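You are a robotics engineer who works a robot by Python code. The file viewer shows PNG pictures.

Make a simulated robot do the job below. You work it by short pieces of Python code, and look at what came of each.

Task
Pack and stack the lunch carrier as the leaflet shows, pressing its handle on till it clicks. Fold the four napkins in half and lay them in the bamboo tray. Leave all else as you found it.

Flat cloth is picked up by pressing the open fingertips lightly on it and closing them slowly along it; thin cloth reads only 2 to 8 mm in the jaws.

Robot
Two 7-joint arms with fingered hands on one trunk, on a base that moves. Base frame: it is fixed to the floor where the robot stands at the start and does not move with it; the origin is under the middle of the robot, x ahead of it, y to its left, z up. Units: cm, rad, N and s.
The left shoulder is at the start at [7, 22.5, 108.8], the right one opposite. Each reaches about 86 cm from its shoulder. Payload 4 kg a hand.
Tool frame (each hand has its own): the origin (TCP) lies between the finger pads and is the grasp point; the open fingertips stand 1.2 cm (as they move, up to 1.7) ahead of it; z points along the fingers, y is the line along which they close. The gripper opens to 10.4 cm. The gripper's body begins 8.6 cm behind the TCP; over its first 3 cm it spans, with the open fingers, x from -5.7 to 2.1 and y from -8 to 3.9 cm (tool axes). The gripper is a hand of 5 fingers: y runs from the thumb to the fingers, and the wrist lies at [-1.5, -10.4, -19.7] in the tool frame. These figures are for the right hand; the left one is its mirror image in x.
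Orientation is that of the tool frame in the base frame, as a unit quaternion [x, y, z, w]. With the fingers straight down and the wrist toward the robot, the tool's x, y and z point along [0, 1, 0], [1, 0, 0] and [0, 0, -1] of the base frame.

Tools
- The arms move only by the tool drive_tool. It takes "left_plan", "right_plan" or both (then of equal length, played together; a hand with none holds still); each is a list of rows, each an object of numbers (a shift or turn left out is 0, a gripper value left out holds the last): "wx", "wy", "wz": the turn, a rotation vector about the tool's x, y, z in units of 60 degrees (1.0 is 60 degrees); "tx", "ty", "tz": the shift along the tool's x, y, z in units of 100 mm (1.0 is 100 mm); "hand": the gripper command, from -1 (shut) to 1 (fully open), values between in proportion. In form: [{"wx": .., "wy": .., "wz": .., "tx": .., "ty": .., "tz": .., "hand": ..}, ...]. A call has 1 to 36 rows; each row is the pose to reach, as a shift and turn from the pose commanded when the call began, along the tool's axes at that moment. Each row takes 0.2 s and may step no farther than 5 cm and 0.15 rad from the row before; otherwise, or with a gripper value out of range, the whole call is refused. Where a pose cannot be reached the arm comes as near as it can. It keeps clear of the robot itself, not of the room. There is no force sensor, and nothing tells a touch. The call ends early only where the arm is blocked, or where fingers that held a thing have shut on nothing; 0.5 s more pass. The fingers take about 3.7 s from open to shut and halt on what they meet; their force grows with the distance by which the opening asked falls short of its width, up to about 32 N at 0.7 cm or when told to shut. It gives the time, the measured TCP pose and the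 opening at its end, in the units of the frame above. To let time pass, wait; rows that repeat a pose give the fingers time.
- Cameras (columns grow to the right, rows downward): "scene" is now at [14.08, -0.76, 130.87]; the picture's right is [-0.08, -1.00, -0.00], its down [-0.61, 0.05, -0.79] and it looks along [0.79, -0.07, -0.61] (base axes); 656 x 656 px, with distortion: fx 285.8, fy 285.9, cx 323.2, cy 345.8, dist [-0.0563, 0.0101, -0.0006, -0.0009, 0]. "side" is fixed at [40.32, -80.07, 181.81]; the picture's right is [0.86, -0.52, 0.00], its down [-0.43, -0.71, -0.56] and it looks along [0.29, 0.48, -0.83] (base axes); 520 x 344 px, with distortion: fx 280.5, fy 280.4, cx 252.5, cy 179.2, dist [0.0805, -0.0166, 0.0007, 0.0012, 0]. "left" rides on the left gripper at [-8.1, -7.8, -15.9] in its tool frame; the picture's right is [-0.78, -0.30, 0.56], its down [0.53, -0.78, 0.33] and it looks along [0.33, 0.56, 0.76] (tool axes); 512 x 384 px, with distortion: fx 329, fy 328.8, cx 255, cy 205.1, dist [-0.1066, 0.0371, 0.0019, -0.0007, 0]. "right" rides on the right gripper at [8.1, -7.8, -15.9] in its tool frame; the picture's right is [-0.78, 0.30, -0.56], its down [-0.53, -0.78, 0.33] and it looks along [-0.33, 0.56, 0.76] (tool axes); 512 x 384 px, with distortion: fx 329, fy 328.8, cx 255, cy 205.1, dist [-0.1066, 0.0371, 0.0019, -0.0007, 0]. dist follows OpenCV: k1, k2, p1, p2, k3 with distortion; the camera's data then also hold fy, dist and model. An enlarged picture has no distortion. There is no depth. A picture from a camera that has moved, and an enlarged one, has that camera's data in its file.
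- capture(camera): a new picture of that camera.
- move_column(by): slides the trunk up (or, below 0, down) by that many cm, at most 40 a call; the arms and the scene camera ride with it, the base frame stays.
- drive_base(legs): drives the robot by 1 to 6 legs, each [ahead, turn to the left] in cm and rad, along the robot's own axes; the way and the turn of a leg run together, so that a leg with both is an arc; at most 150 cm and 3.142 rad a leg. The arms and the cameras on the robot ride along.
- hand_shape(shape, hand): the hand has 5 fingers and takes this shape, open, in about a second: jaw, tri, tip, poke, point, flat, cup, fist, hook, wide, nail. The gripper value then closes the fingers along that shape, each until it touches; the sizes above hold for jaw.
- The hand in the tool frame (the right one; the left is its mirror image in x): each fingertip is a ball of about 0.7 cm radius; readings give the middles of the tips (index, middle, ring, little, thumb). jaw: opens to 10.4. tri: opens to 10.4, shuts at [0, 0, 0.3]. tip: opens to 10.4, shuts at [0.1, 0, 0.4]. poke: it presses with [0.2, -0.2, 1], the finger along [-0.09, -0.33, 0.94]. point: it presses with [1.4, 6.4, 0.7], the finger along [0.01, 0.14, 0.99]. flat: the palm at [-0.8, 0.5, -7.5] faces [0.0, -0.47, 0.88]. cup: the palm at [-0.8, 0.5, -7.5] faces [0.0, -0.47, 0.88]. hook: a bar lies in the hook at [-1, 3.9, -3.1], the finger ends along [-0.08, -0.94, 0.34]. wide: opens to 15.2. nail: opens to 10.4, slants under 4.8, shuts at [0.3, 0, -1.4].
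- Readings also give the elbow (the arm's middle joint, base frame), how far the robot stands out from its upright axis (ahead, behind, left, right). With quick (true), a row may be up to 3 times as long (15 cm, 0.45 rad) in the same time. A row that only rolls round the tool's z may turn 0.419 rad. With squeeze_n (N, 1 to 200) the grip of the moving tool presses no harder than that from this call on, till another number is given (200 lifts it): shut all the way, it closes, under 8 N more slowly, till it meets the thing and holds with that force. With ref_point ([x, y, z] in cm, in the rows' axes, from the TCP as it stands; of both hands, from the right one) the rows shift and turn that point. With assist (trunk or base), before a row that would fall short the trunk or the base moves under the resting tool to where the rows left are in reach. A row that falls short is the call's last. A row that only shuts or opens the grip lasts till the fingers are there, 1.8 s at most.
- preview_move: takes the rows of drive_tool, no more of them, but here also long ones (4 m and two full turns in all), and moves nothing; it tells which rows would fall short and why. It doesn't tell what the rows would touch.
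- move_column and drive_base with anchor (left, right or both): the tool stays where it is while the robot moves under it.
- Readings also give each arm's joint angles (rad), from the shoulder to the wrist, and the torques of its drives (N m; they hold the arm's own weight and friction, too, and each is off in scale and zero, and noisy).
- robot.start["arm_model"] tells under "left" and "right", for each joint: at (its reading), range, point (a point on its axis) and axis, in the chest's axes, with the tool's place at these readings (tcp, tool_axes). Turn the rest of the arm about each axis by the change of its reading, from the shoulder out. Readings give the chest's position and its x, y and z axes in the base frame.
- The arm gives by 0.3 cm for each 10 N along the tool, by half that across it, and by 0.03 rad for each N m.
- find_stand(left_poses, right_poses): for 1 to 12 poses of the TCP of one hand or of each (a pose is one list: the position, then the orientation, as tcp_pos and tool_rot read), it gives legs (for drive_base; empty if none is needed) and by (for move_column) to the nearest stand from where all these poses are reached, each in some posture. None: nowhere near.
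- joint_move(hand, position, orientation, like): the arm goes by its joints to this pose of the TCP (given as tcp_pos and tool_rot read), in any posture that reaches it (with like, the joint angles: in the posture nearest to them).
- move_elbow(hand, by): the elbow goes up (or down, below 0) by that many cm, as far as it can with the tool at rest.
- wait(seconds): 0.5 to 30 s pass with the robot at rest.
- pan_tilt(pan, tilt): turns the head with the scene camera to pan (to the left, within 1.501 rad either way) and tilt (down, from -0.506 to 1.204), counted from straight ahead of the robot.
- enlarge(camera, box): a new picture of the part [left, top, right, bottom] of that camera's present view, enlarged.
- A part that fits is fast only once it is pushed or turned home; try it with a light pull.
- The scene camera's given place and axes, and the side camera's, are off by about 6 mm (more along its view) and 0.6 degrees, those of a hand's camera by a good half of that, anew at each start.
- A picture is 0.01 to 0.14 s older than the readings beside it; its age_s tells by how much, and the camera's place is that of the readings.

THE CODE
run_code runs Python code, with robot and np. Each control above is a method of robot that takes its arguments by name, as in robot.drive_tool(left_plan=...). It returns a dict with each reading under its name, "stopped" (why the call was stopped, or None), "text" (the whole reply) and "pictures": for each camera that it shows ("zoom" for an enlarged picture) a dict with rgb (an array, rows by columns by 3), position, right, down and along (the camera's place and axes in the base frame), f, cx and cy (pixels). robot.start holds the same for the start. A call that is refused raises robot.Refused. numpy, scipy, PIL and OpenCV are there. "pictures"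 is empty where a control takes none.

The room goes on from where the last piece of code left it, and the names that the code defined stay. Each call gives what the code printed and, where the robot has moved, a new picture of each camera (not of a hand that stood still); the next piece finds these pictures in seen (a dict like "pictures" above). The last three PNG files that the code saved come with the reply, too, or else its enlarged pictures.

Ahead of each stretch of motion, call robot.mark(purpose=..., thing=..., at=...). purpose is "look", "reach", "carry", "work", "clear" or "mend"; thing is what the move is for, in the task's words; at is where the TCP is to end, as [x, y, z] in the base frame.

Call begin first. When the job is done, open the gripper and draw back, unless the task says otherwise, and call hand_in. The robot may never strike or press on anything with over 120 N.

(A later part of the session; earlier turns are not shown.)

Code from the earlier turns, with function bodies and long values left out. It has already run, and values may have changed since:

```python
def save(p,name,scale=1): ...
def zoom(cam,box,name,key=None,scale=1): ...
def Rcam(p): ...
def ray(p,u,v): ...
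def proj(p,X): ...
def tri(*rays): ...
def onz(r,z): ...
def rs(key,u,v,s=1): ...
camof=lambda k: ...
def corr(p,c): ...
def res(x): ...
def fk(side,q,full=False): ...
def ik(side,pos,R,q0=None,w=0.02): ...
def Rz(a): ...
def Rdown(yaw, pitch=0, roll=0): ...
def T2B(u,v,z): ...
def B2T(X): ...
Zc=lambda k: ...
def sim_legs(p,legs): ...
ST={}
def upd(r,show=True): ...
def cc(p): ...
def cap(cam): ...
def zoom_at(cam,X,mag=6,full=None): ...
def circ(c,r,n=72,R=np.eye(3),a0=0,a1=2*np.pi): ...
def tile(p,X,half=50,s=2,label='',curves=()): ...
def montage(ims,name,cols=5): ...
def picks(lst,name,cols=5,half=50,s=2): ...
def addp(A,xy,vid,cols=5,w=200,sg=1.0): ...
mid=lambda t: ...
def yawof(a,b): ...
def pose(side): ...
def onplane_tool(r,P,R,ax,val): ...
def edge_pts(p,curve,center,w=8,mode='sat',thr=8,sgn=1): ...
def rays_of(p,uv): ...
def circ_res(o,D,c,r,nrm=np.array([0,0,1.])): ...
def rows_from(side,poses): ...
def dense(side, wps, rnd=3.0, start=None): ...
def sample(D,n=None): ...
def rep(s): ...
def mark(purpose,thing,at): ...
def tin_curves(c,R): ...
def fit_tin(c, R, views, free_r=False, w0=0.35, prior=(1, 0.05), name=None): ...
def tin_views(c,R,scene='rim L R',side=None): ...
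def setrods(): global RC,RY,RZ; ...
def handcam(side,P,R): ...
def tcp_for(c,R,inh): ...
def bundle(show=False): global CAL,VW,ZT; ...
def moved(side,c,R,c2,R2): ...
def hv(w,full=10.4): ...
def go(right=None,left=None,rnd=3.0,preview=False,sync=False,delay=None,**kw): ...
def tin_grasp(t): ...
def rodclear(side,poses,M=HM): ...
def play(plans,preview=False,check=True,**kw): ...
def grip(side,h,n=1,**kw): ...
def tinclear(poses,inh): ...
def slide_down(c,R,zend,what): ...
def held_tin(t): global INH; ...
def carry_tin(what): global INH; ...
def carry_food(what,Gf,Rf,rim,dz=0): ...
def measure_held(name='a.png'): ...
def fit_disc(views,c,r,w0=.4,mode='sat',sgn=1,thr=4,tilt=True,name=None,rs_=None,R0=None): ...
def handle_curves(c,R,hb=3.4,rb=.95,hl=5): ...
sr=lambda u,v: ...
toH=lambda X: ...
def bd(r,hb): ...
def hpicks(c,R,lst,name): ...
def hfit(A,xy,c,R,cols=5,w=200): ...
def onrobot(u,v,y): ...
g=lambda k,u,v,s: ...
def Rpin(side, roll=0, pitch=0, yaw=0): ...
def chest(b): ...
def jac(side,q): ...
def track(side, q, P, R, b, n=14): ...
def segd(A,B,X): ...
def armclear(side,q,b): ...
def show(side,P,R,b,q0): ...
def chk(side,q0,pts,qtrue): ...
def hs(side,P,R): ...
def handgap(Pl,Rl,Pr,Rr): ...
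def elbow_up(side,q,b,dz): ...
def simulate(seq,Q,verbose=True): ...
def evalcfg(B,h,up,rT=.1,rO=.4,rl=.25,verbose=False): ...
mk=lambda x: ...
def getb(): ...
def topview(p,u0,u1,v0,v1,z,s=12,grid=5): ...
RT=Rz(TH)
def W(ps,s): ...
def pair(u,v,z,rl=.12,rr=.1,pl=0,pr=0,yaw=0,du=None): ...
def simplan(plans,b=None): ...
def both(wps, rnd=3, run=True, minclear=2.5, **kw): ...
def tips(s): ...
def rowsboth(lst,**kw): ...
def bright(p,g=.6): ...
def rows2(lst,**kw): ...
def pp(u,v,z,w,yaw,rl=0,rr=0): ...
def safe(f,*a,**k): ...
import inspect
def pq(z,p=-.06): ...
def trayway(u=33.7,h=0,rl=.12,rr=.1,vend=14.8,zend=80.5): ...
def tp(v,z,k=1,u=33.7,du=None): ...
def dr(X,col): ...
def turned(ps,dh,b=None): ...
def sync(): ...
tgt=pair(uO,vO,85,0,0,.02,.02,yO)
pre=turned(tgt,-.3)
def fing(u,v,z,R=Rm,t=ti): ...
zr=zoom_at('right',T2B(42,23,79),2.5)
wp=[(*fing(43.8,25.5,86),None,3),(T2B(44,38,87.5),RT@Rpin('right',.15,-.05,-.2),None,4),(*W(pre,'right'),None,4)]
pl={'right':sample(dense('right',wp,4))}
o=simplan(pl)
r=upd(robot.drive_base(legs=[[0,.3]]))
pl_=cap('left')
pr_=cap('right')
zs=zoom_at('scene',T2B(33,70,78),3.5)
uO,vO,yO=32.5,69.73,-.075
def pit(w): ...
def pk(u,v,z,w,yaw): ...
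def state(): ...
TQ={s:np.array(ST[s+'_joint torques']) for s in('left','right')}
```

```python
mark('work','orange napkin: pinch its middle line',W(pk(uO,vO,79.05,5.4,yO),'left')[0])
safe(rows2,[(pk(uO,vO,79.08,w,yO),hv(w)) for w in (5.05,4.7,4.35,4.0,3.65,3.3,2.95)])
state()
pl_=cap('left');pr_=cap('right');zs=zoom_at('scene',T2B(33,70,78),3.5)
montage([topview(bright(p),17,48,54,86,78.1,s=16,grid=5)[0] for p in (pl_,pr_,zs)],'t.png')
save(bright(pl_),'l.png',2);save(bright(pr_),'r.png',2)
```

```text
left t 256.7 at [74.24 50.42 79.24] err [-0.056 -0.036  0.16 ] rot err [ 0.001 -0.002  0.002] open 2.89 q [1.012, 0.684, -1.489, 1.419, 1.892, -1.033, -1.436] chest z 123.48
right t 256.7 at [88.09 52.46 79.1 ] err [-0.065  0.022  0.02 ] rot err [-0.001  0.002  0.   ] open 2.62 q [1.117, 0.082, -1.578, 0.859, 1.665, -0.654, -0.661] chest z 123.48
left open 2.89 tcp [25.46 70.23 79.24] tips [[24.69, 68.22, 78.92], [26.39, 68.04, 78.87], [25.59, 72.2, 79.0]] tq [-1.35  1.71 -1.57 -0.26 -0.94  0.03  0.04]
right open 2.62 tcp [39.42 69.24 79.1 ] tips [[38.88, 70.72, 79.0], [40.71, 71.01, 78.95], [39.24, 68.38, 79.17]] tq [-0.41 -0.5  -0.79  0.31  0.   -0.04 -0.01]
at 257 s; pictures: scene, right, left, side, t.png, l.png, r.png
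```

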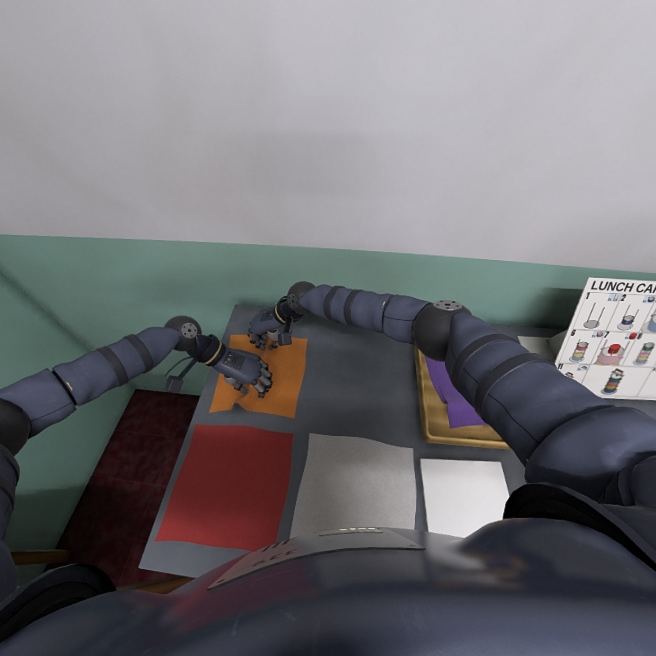

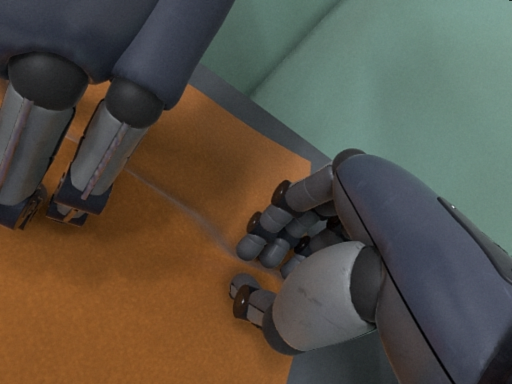

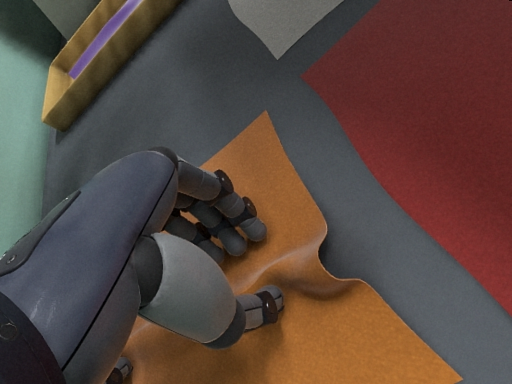

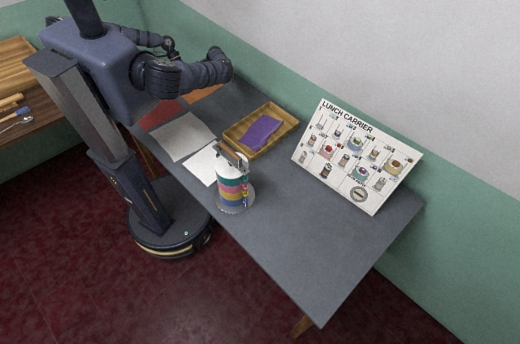

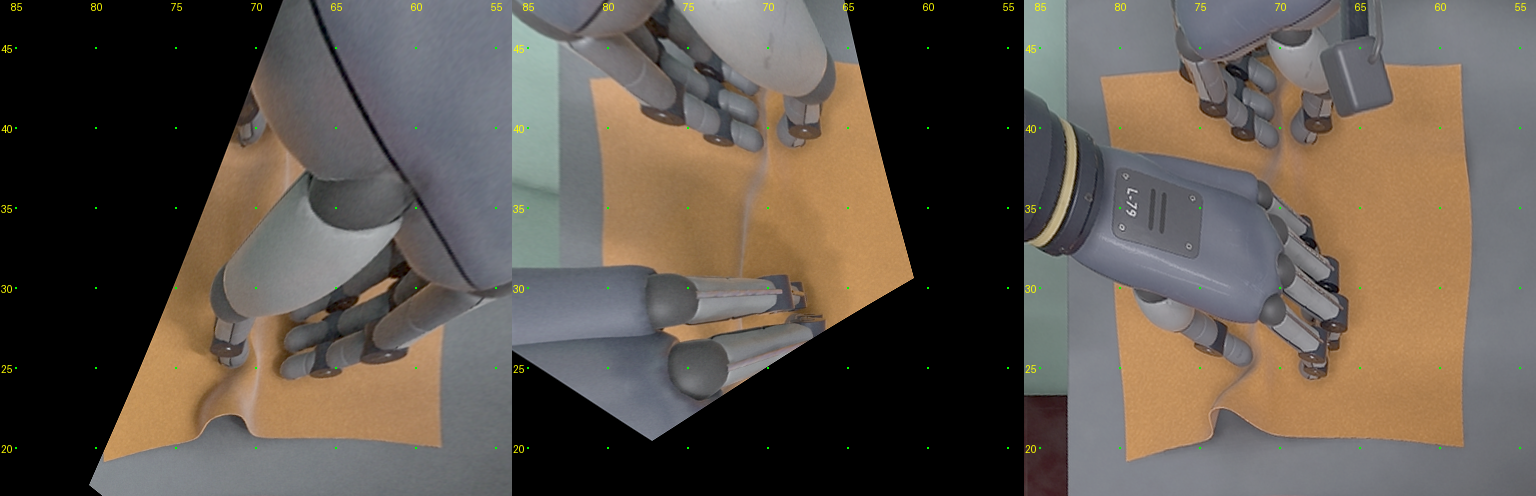

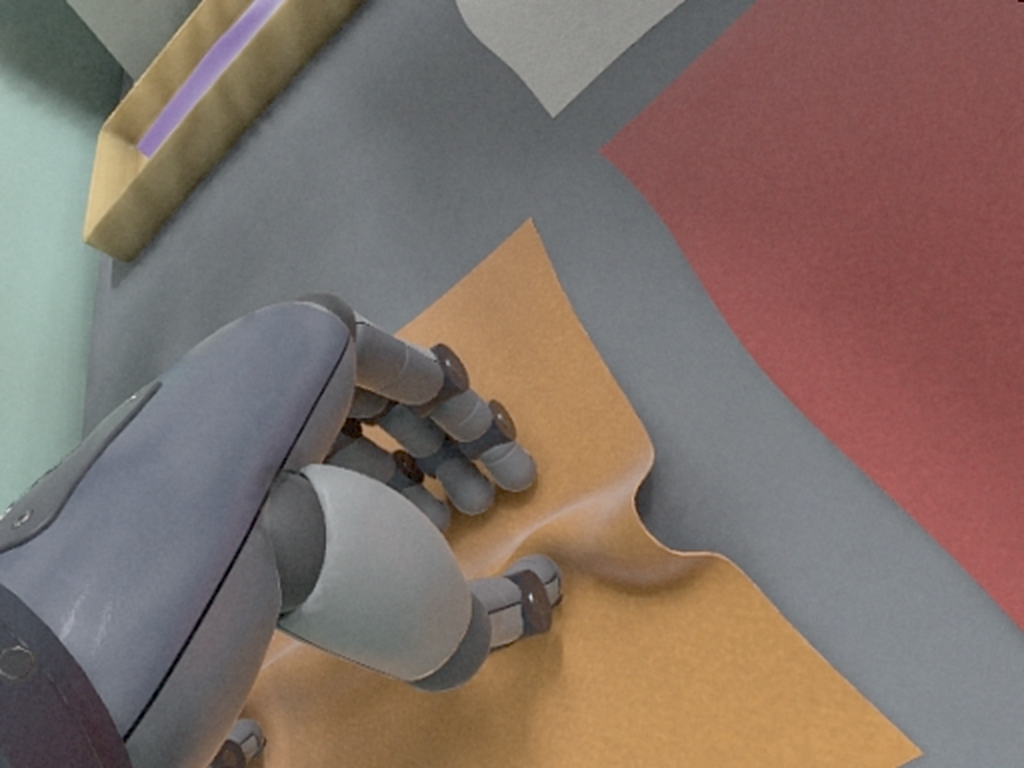

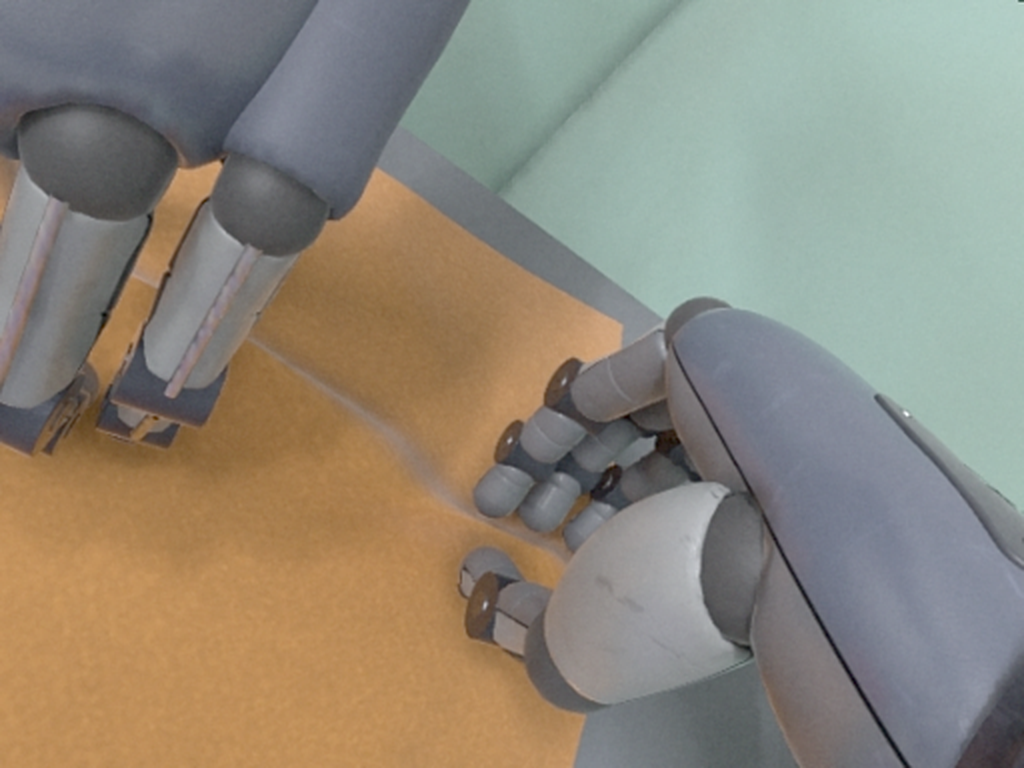

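```python
za=zoom_at('left',T2B(23,71,79),3);zb=zoom_at('scene',T2B(24,70,79),6);zc=zoom_at('right',T2B(35,70,79),2)
save(bright(za),'a.png',2);save(bright(zb),'b.png',1.6);save(bright(zc),'c.png',2)
print(ST['left_fingertips'],ST['right_fingertips'])
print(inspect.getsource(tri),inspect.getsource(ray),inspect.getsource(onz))
```

```text
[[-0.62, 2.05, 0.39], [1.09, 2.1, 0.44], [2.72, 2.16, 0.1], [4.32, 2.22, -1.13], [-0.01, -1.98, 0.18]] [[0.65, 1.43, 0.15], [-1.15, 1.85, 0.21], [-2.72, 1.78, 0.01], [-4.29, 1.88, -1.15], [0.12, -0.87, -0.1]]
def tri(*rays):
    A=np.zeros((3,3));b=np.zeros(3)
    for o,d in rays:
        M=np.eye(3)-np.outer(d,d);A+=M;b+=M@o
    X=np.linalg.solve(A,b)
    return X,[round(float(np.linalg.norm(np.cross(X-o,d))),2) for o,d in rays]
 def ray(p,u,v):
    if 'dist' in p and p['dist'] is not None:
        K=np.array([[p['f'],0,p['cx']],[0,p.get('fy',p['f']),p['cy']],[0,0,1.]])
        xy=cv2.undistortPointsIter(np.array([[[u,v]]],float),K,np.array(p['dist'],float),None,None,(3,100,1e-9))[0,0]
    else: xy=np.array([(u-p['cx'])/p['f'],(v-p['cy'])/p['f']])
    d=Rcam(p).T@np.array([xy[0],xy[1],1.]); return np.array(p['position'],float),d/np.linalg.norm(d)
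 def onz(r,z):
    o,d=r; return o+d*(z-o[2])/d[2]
at 257 s; pictures: a.png, b.png, c.png
```

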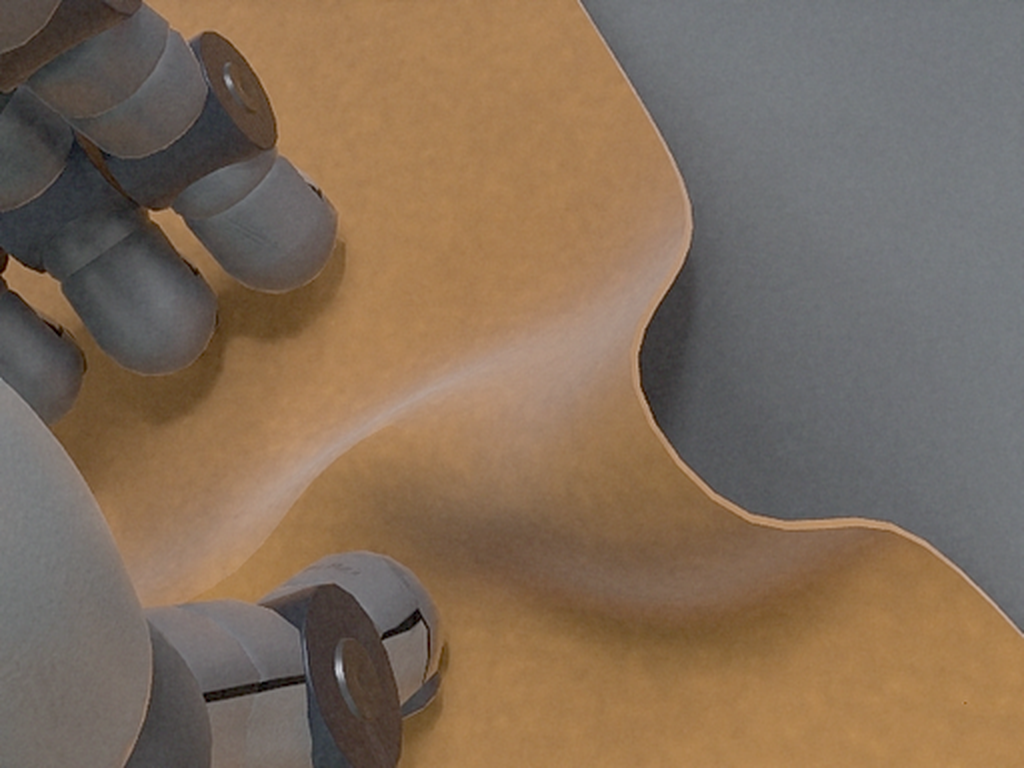

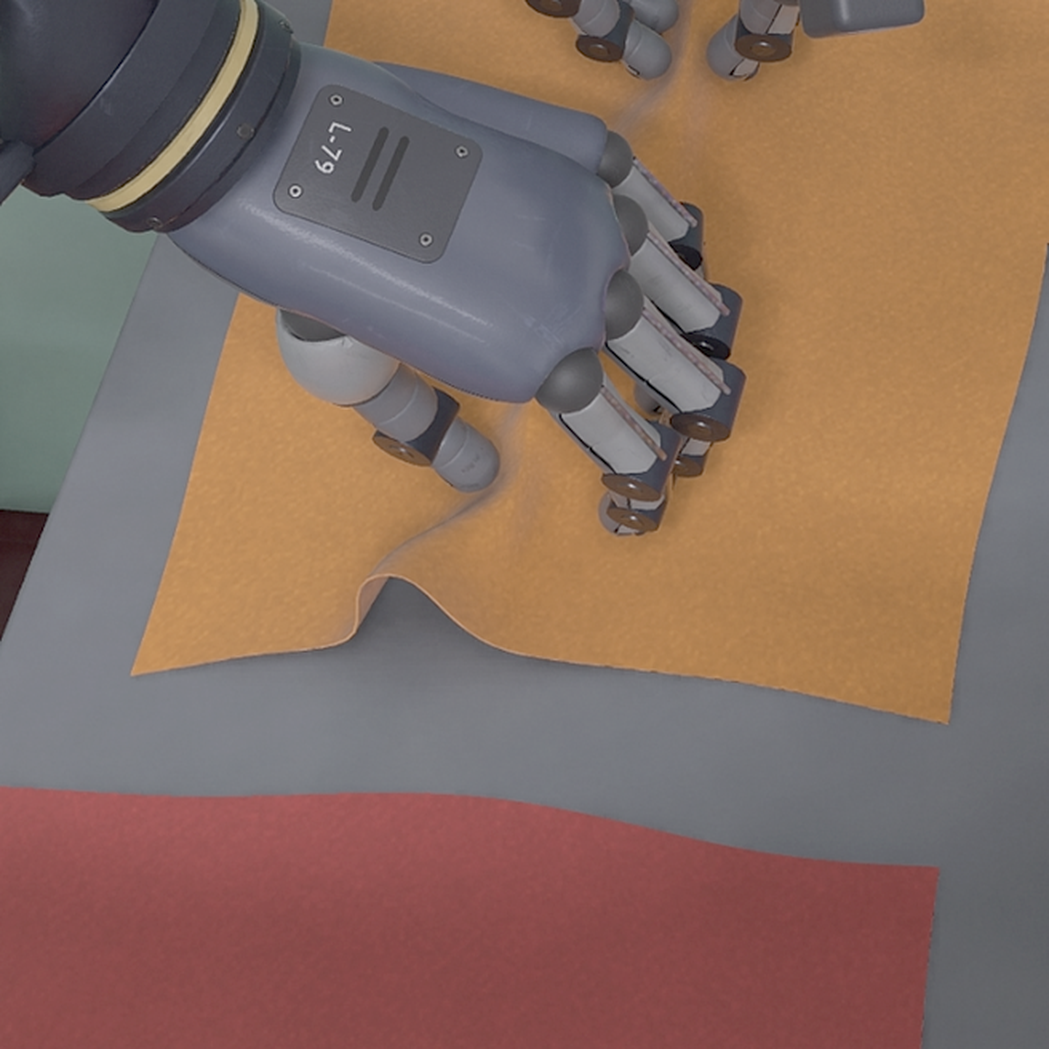

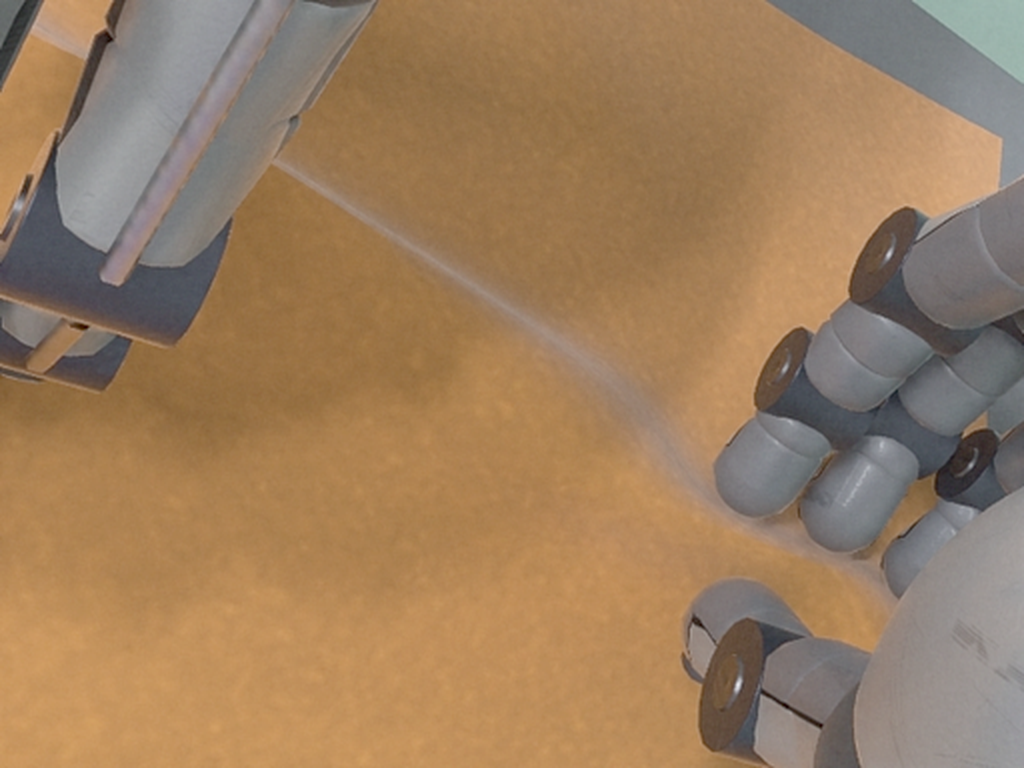

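```python
def one(side,u,v,z,p,yaw): return (T2B(u,v,z),RT@Rpin(side,0,p,yaw))
mark('mend','orange napkin: set the near pinch on the middle line',T2B(25.5,68.55,79.1))
L=lambda v,z,w,p=.03:(*one('left',25.5,v,z,p,yO),hv(w))
safe(play,{'left':[L(70.3,79.8,2.95),L(70.1,80.7,3.4),L(69.3,81.3,3.8),L(68.6,81.1,3.8),L(68.55,80.3,3.8),L(68.55,79.6,3.8),L(68.55,79.25,3.8),L(68.55,79.08,3.8)]})
state()
def look3(c,u0,u1,v0,v1):
    global pl_,pr_,zs
    pl_=cap('left');pr_=cap('right');zs=zoom_at('scene',T2B(*c,78),3.5)
    montage([topview(bright(p),u0,u1,v0,v1,78.1,s=16,grid=5)[0] for p in (pl_,pr_,zs)],'t.png')
look3((33,70),17,48,54,86);save(bright(pl_),'l.png',2);save(bright(zoom_at('scene',T2B(24,70,79),6)),'b.png',1.6)
```

```text
left t 258.9 at [74.57 48.83 79.31] err [-0.073  0.043  0.23 ] rot err [-0.002 -0.004  0.002] open 3.83 q [1.023, 0.663, -1.511, 1.44, 1.876, -1.005, -1.393] chest z 123.5
left open 3.83 tcp [25.44 68.61 79.31] tips [[24.64, 66.07, 78.98], [26.39, 65.94, 79.03], [25.58, 71.26, 78.97]] tq [-2.2  -0.36 -1.98 -0.66 -0.44  0.14  0.01]
right open 1.76 tcp [39.43 69.24 79.18] tips [[38.92, 70.75, 78.86], [40.66, 70.68, 78.86], [39.23, 67.72, 78.9]] tq [-1.67 -0.33 -1.77 -0.49 -0.25 -0.49 -0.03]
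at 259 s; pictures: scene, right, left, side, t.png, l.png, b.png
```

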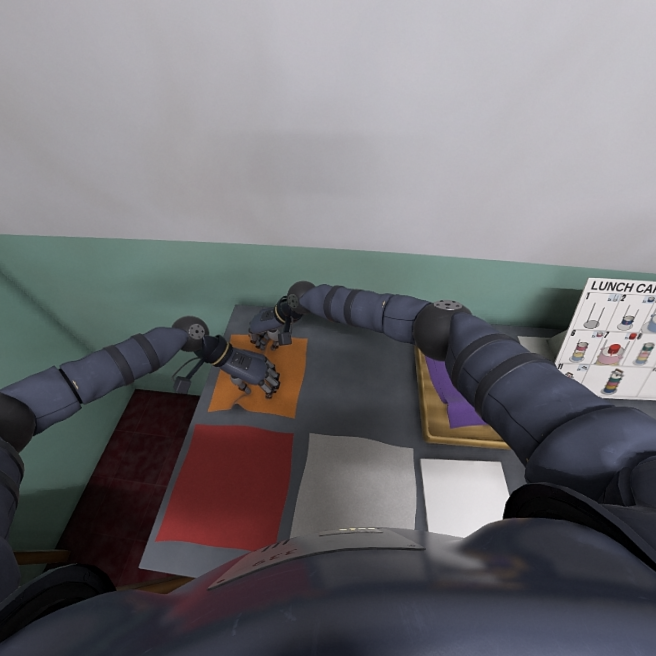

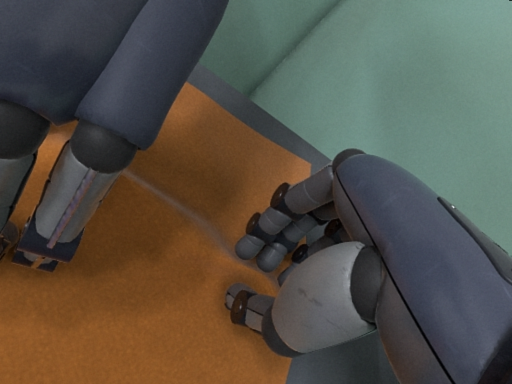

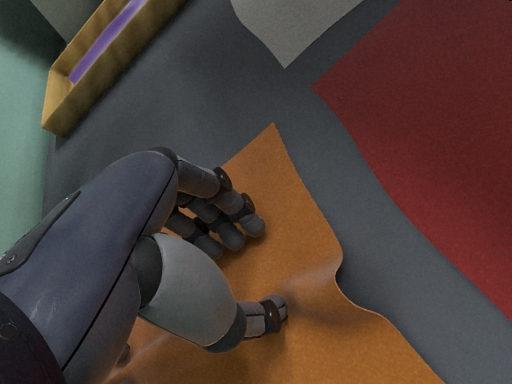

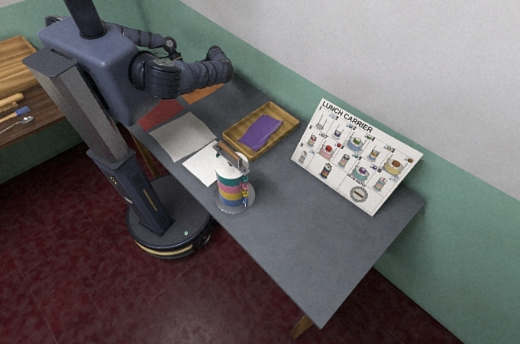

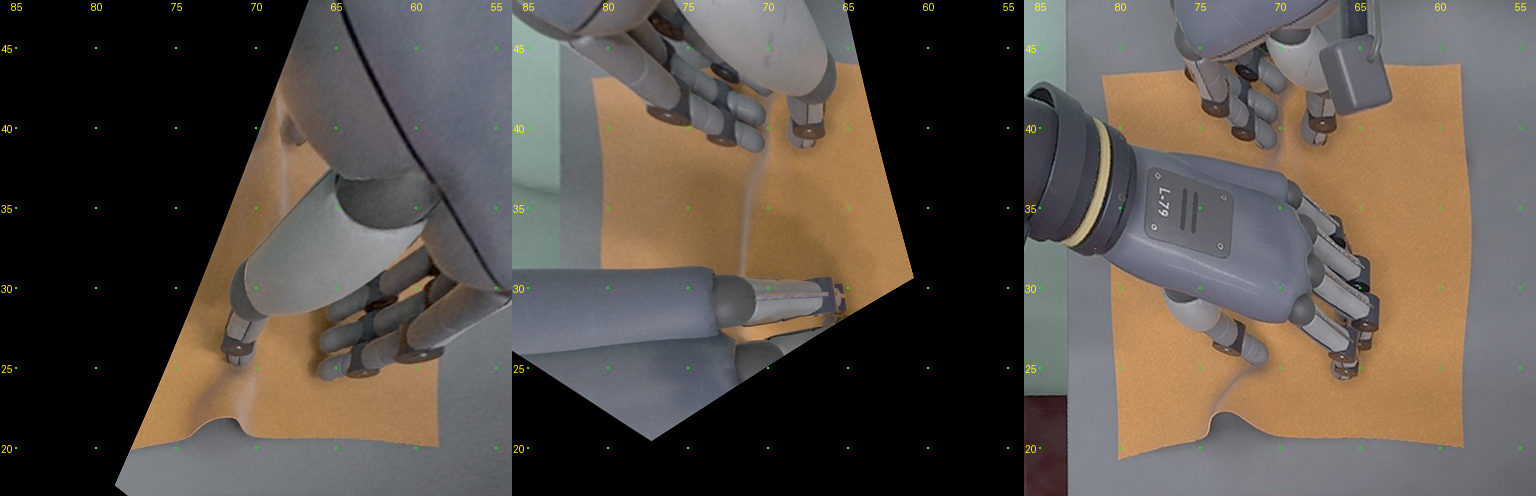

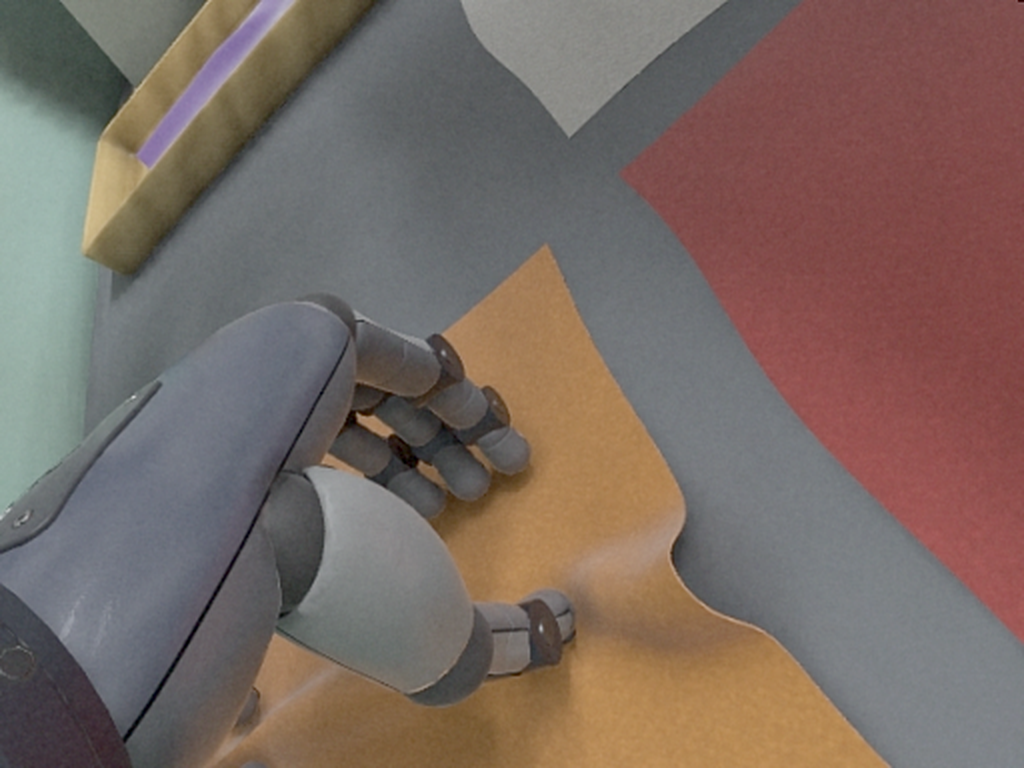

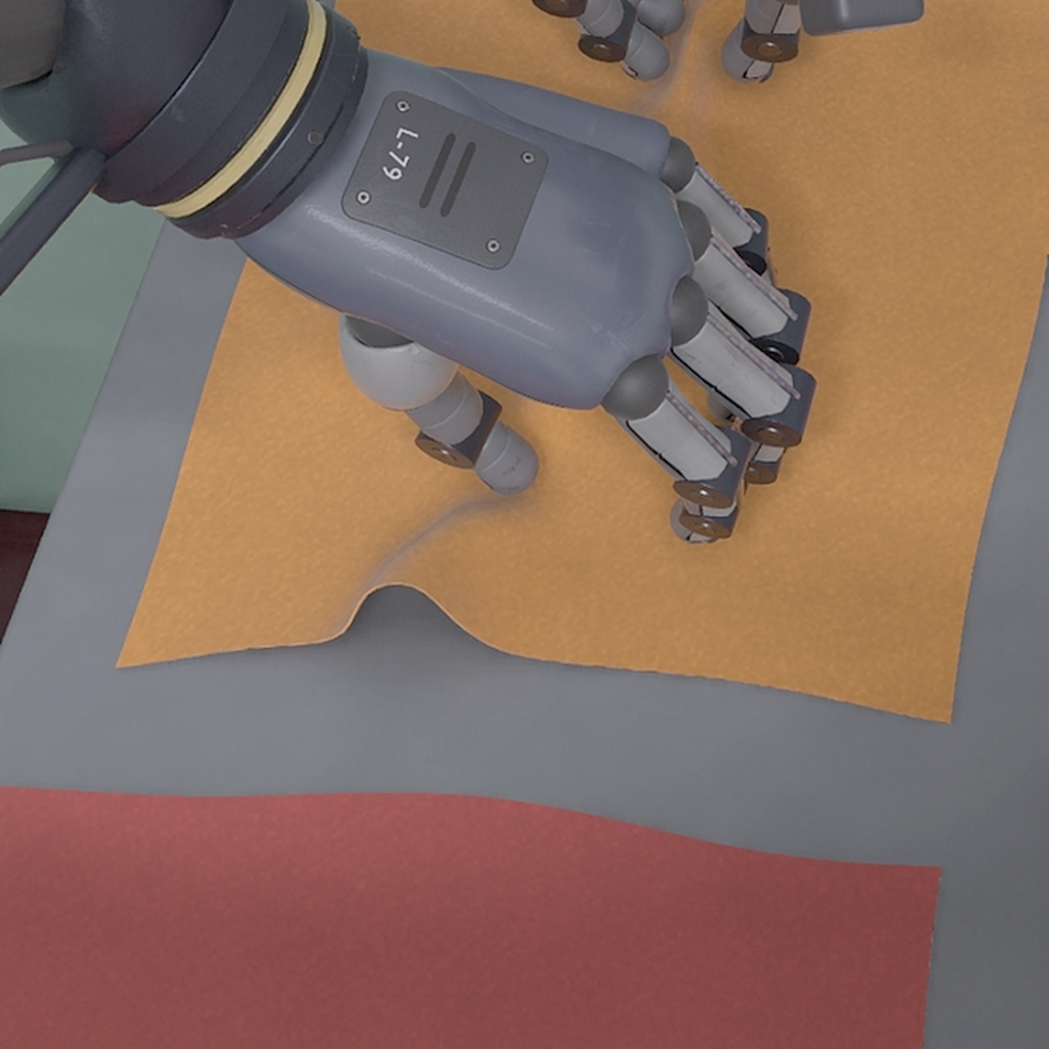

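```python
mark('work','orange napkin: pinch its middle line',T2B(25.5,69.3,79.1))
rows=[L(68.55,79.08,3.8,.002)]+[L(71.2-(w/2+.75),79.08,w,.004) for w in (3.45,3.1,2.75,2.4,2.05)]
safe(play,{'left':rows})
state()
look3((33,70),17,48,54,86);save(bright(pl_),'l.png',2);save(bright(zoom_at('scene',T2B(24,70,79),6)),'b.png',1.6)
```

```text
left t 260.6 at [74.42 49.74 79.15] err [-0.035  0.098  0.07 ] rot err [-0.002  0.     0.002] open 1.7 q [1.03, 0.668, -1.518, 1.436, 1.855, -1.016, -1.382] chest z 123.49
left open 1.7 tcp [25.49 69.53 79.15] tips [[24.77, 68.38, 78.82], [26.41, 67.91, 78.85], [25.49, 70.67, 78.97]] tq [-1.16 -0.05 -0.83  1.    0.06 -0.02  0.1 ]
right open 1.76 tcp [39.43 69.25 79.18] tips [[38.92, 70.76, 78.86], [40.66, 70.69, 78.86], [39.23, 67.73, 78.9]] tq [-1.48  0.09 -1.89 -0.51 -0.27 -0.4  -0.04]
at 261 s; pictures: scene, left, side, t.png, l.png, b.png
```

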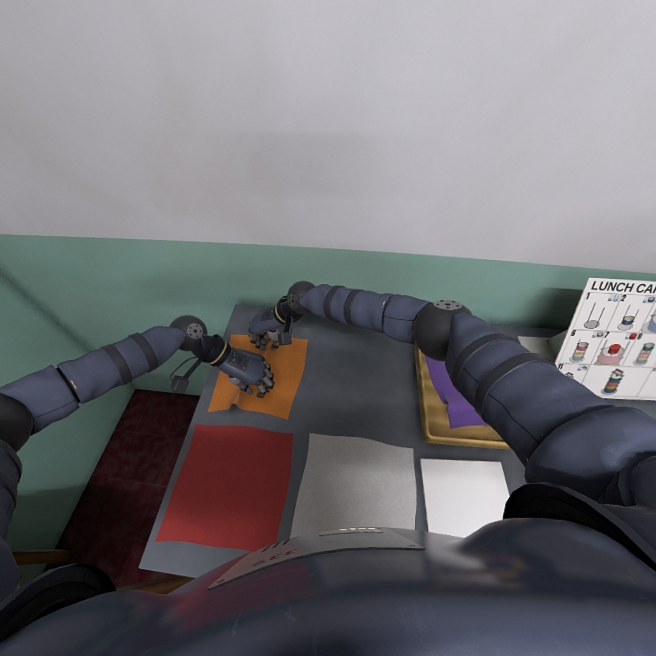

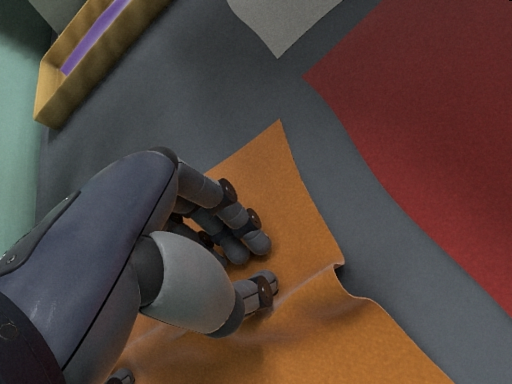

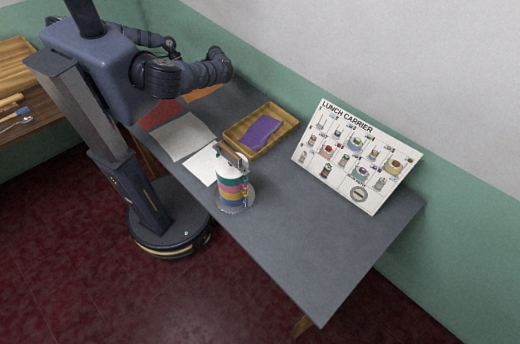

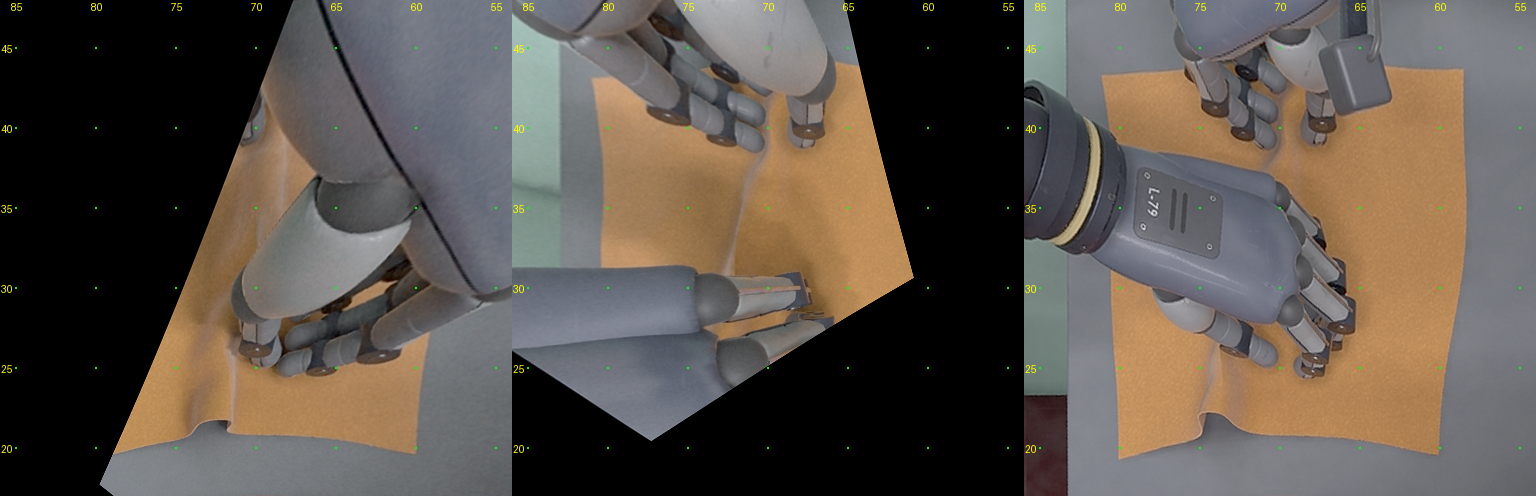

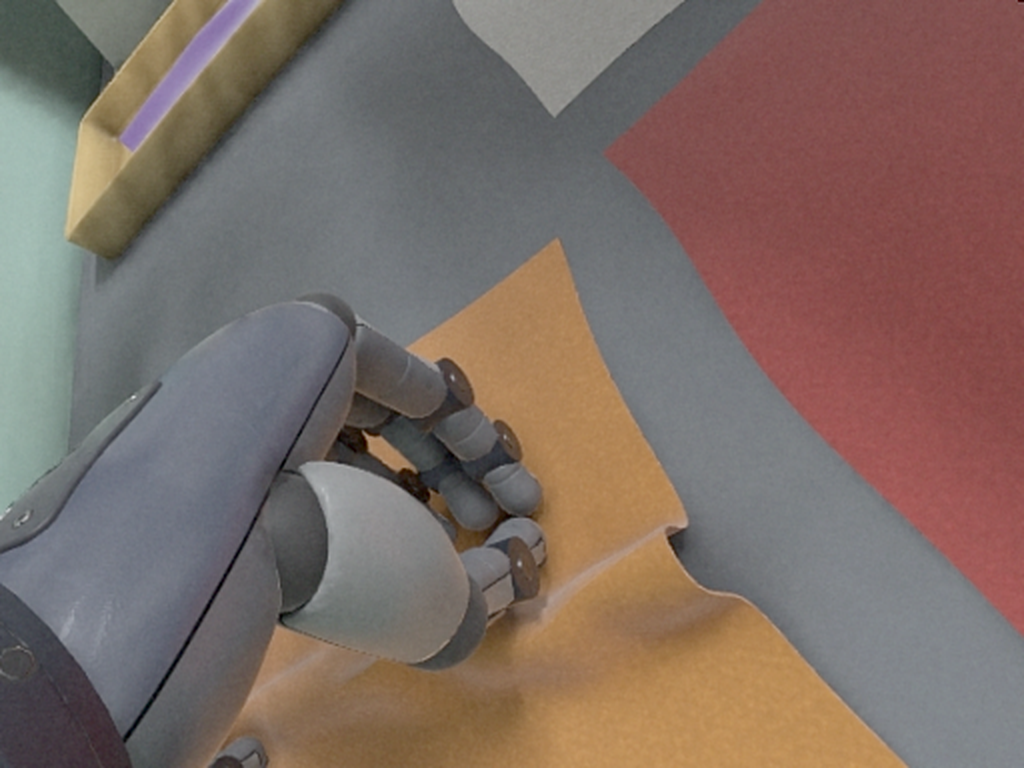

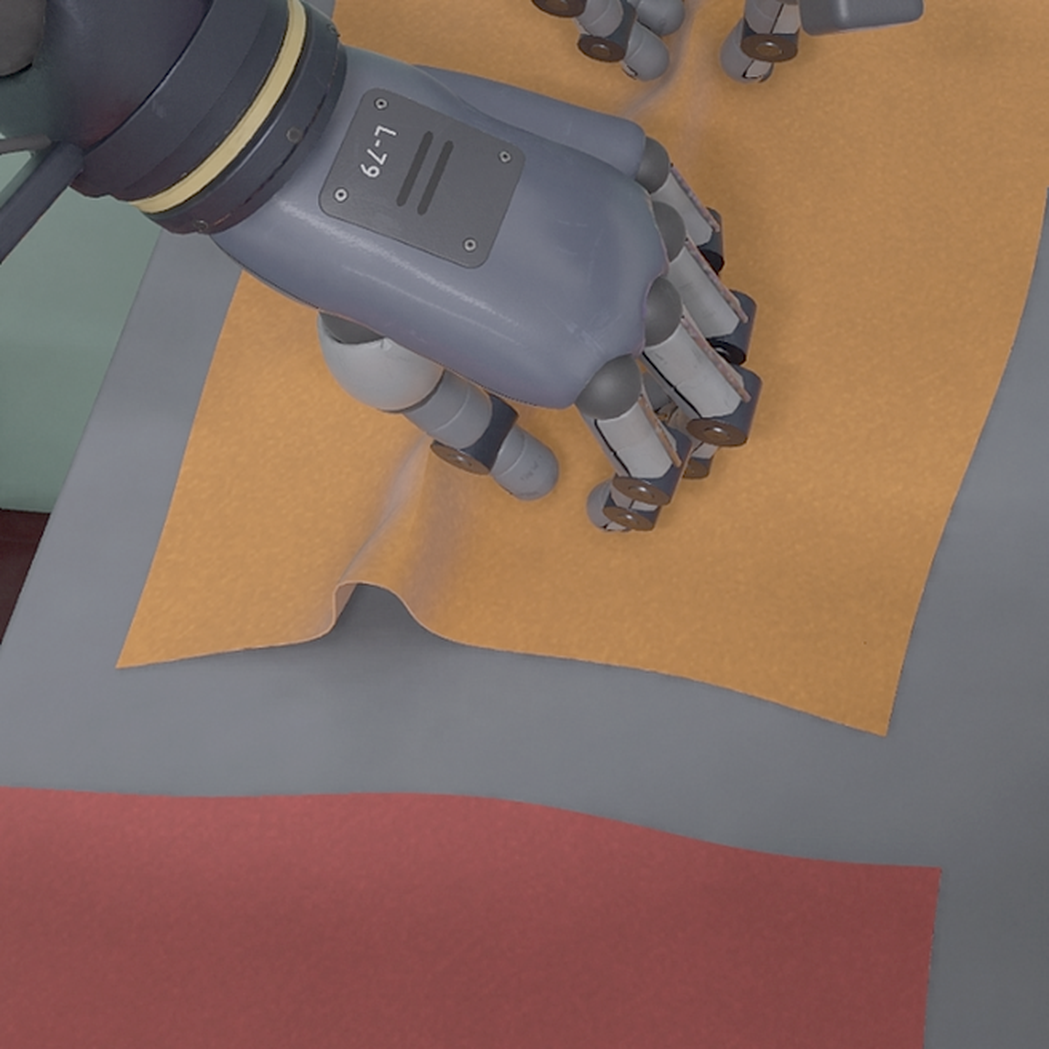

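```python
mark('mend','orange napkin: smooth out the off-centre ridge',T2B(25.0,72.3,79.1))
L=lambda v,z,w,p=.02,u=25.5:(*one('left',u,v,z,p,yO),hv(w))
rows=[L(69.5,79.9,2.4),L(69.7,81.2,3.0),L(70.6,82.0,3.6),L(71.6,82.1,4.2),L(72.3,81.6,4.8,.02,25.2),L(72.4,80.5,5.2,.02,25),L(72.4,79.6,5.2,.015,25),L(72.4,79.15,5.2,.015,25),L(72.4,79.05,5.2,.015,25)]
rows+=[L(72.4,79.02,w,.012,25) for w in np.arange(5.65,10.3,.45)]
safe(play,{'left':rows})
state()
look3((33,70),17,48,54,86);save(bright(pl_),'l.png',2);save(bright(zoom_at('scene',T2B(28,70,79),5)),'b.png',1.6)
```

```text
left t 270.0 at [73.3  52.49 79.12] err [-0.026  0.05   0.1  ] rot err [-0.006 -0.004  0.004] open 9.48 q [1.019, 0.723, -1.499, 1.419, 1.904, -1.044, -1.466] chest z 123.44
left open 9.48 tcp [24.99 72.45 79.12] tips [[23.99, 66.86, 78.79], [25.64, 66.61, 78.86], [25.35, 78.24, 78.88]] tq [-2.39  1.29 -1.85  0.1  -0.12 -0.29  0.  ]
right open 1.76 tcp [39.43 69.24 79.19] tips [[38.92, 70.75, 78.87], [40.61, 70.54, 78.83], [39.23, 67.72, 78.91]] tq [-1.36 -0.04 -1.95 -0.28 -0.29 -0.39 -0.01]
at 271 s; pictures: scene, left, side, t.png, l.png, b.png
```

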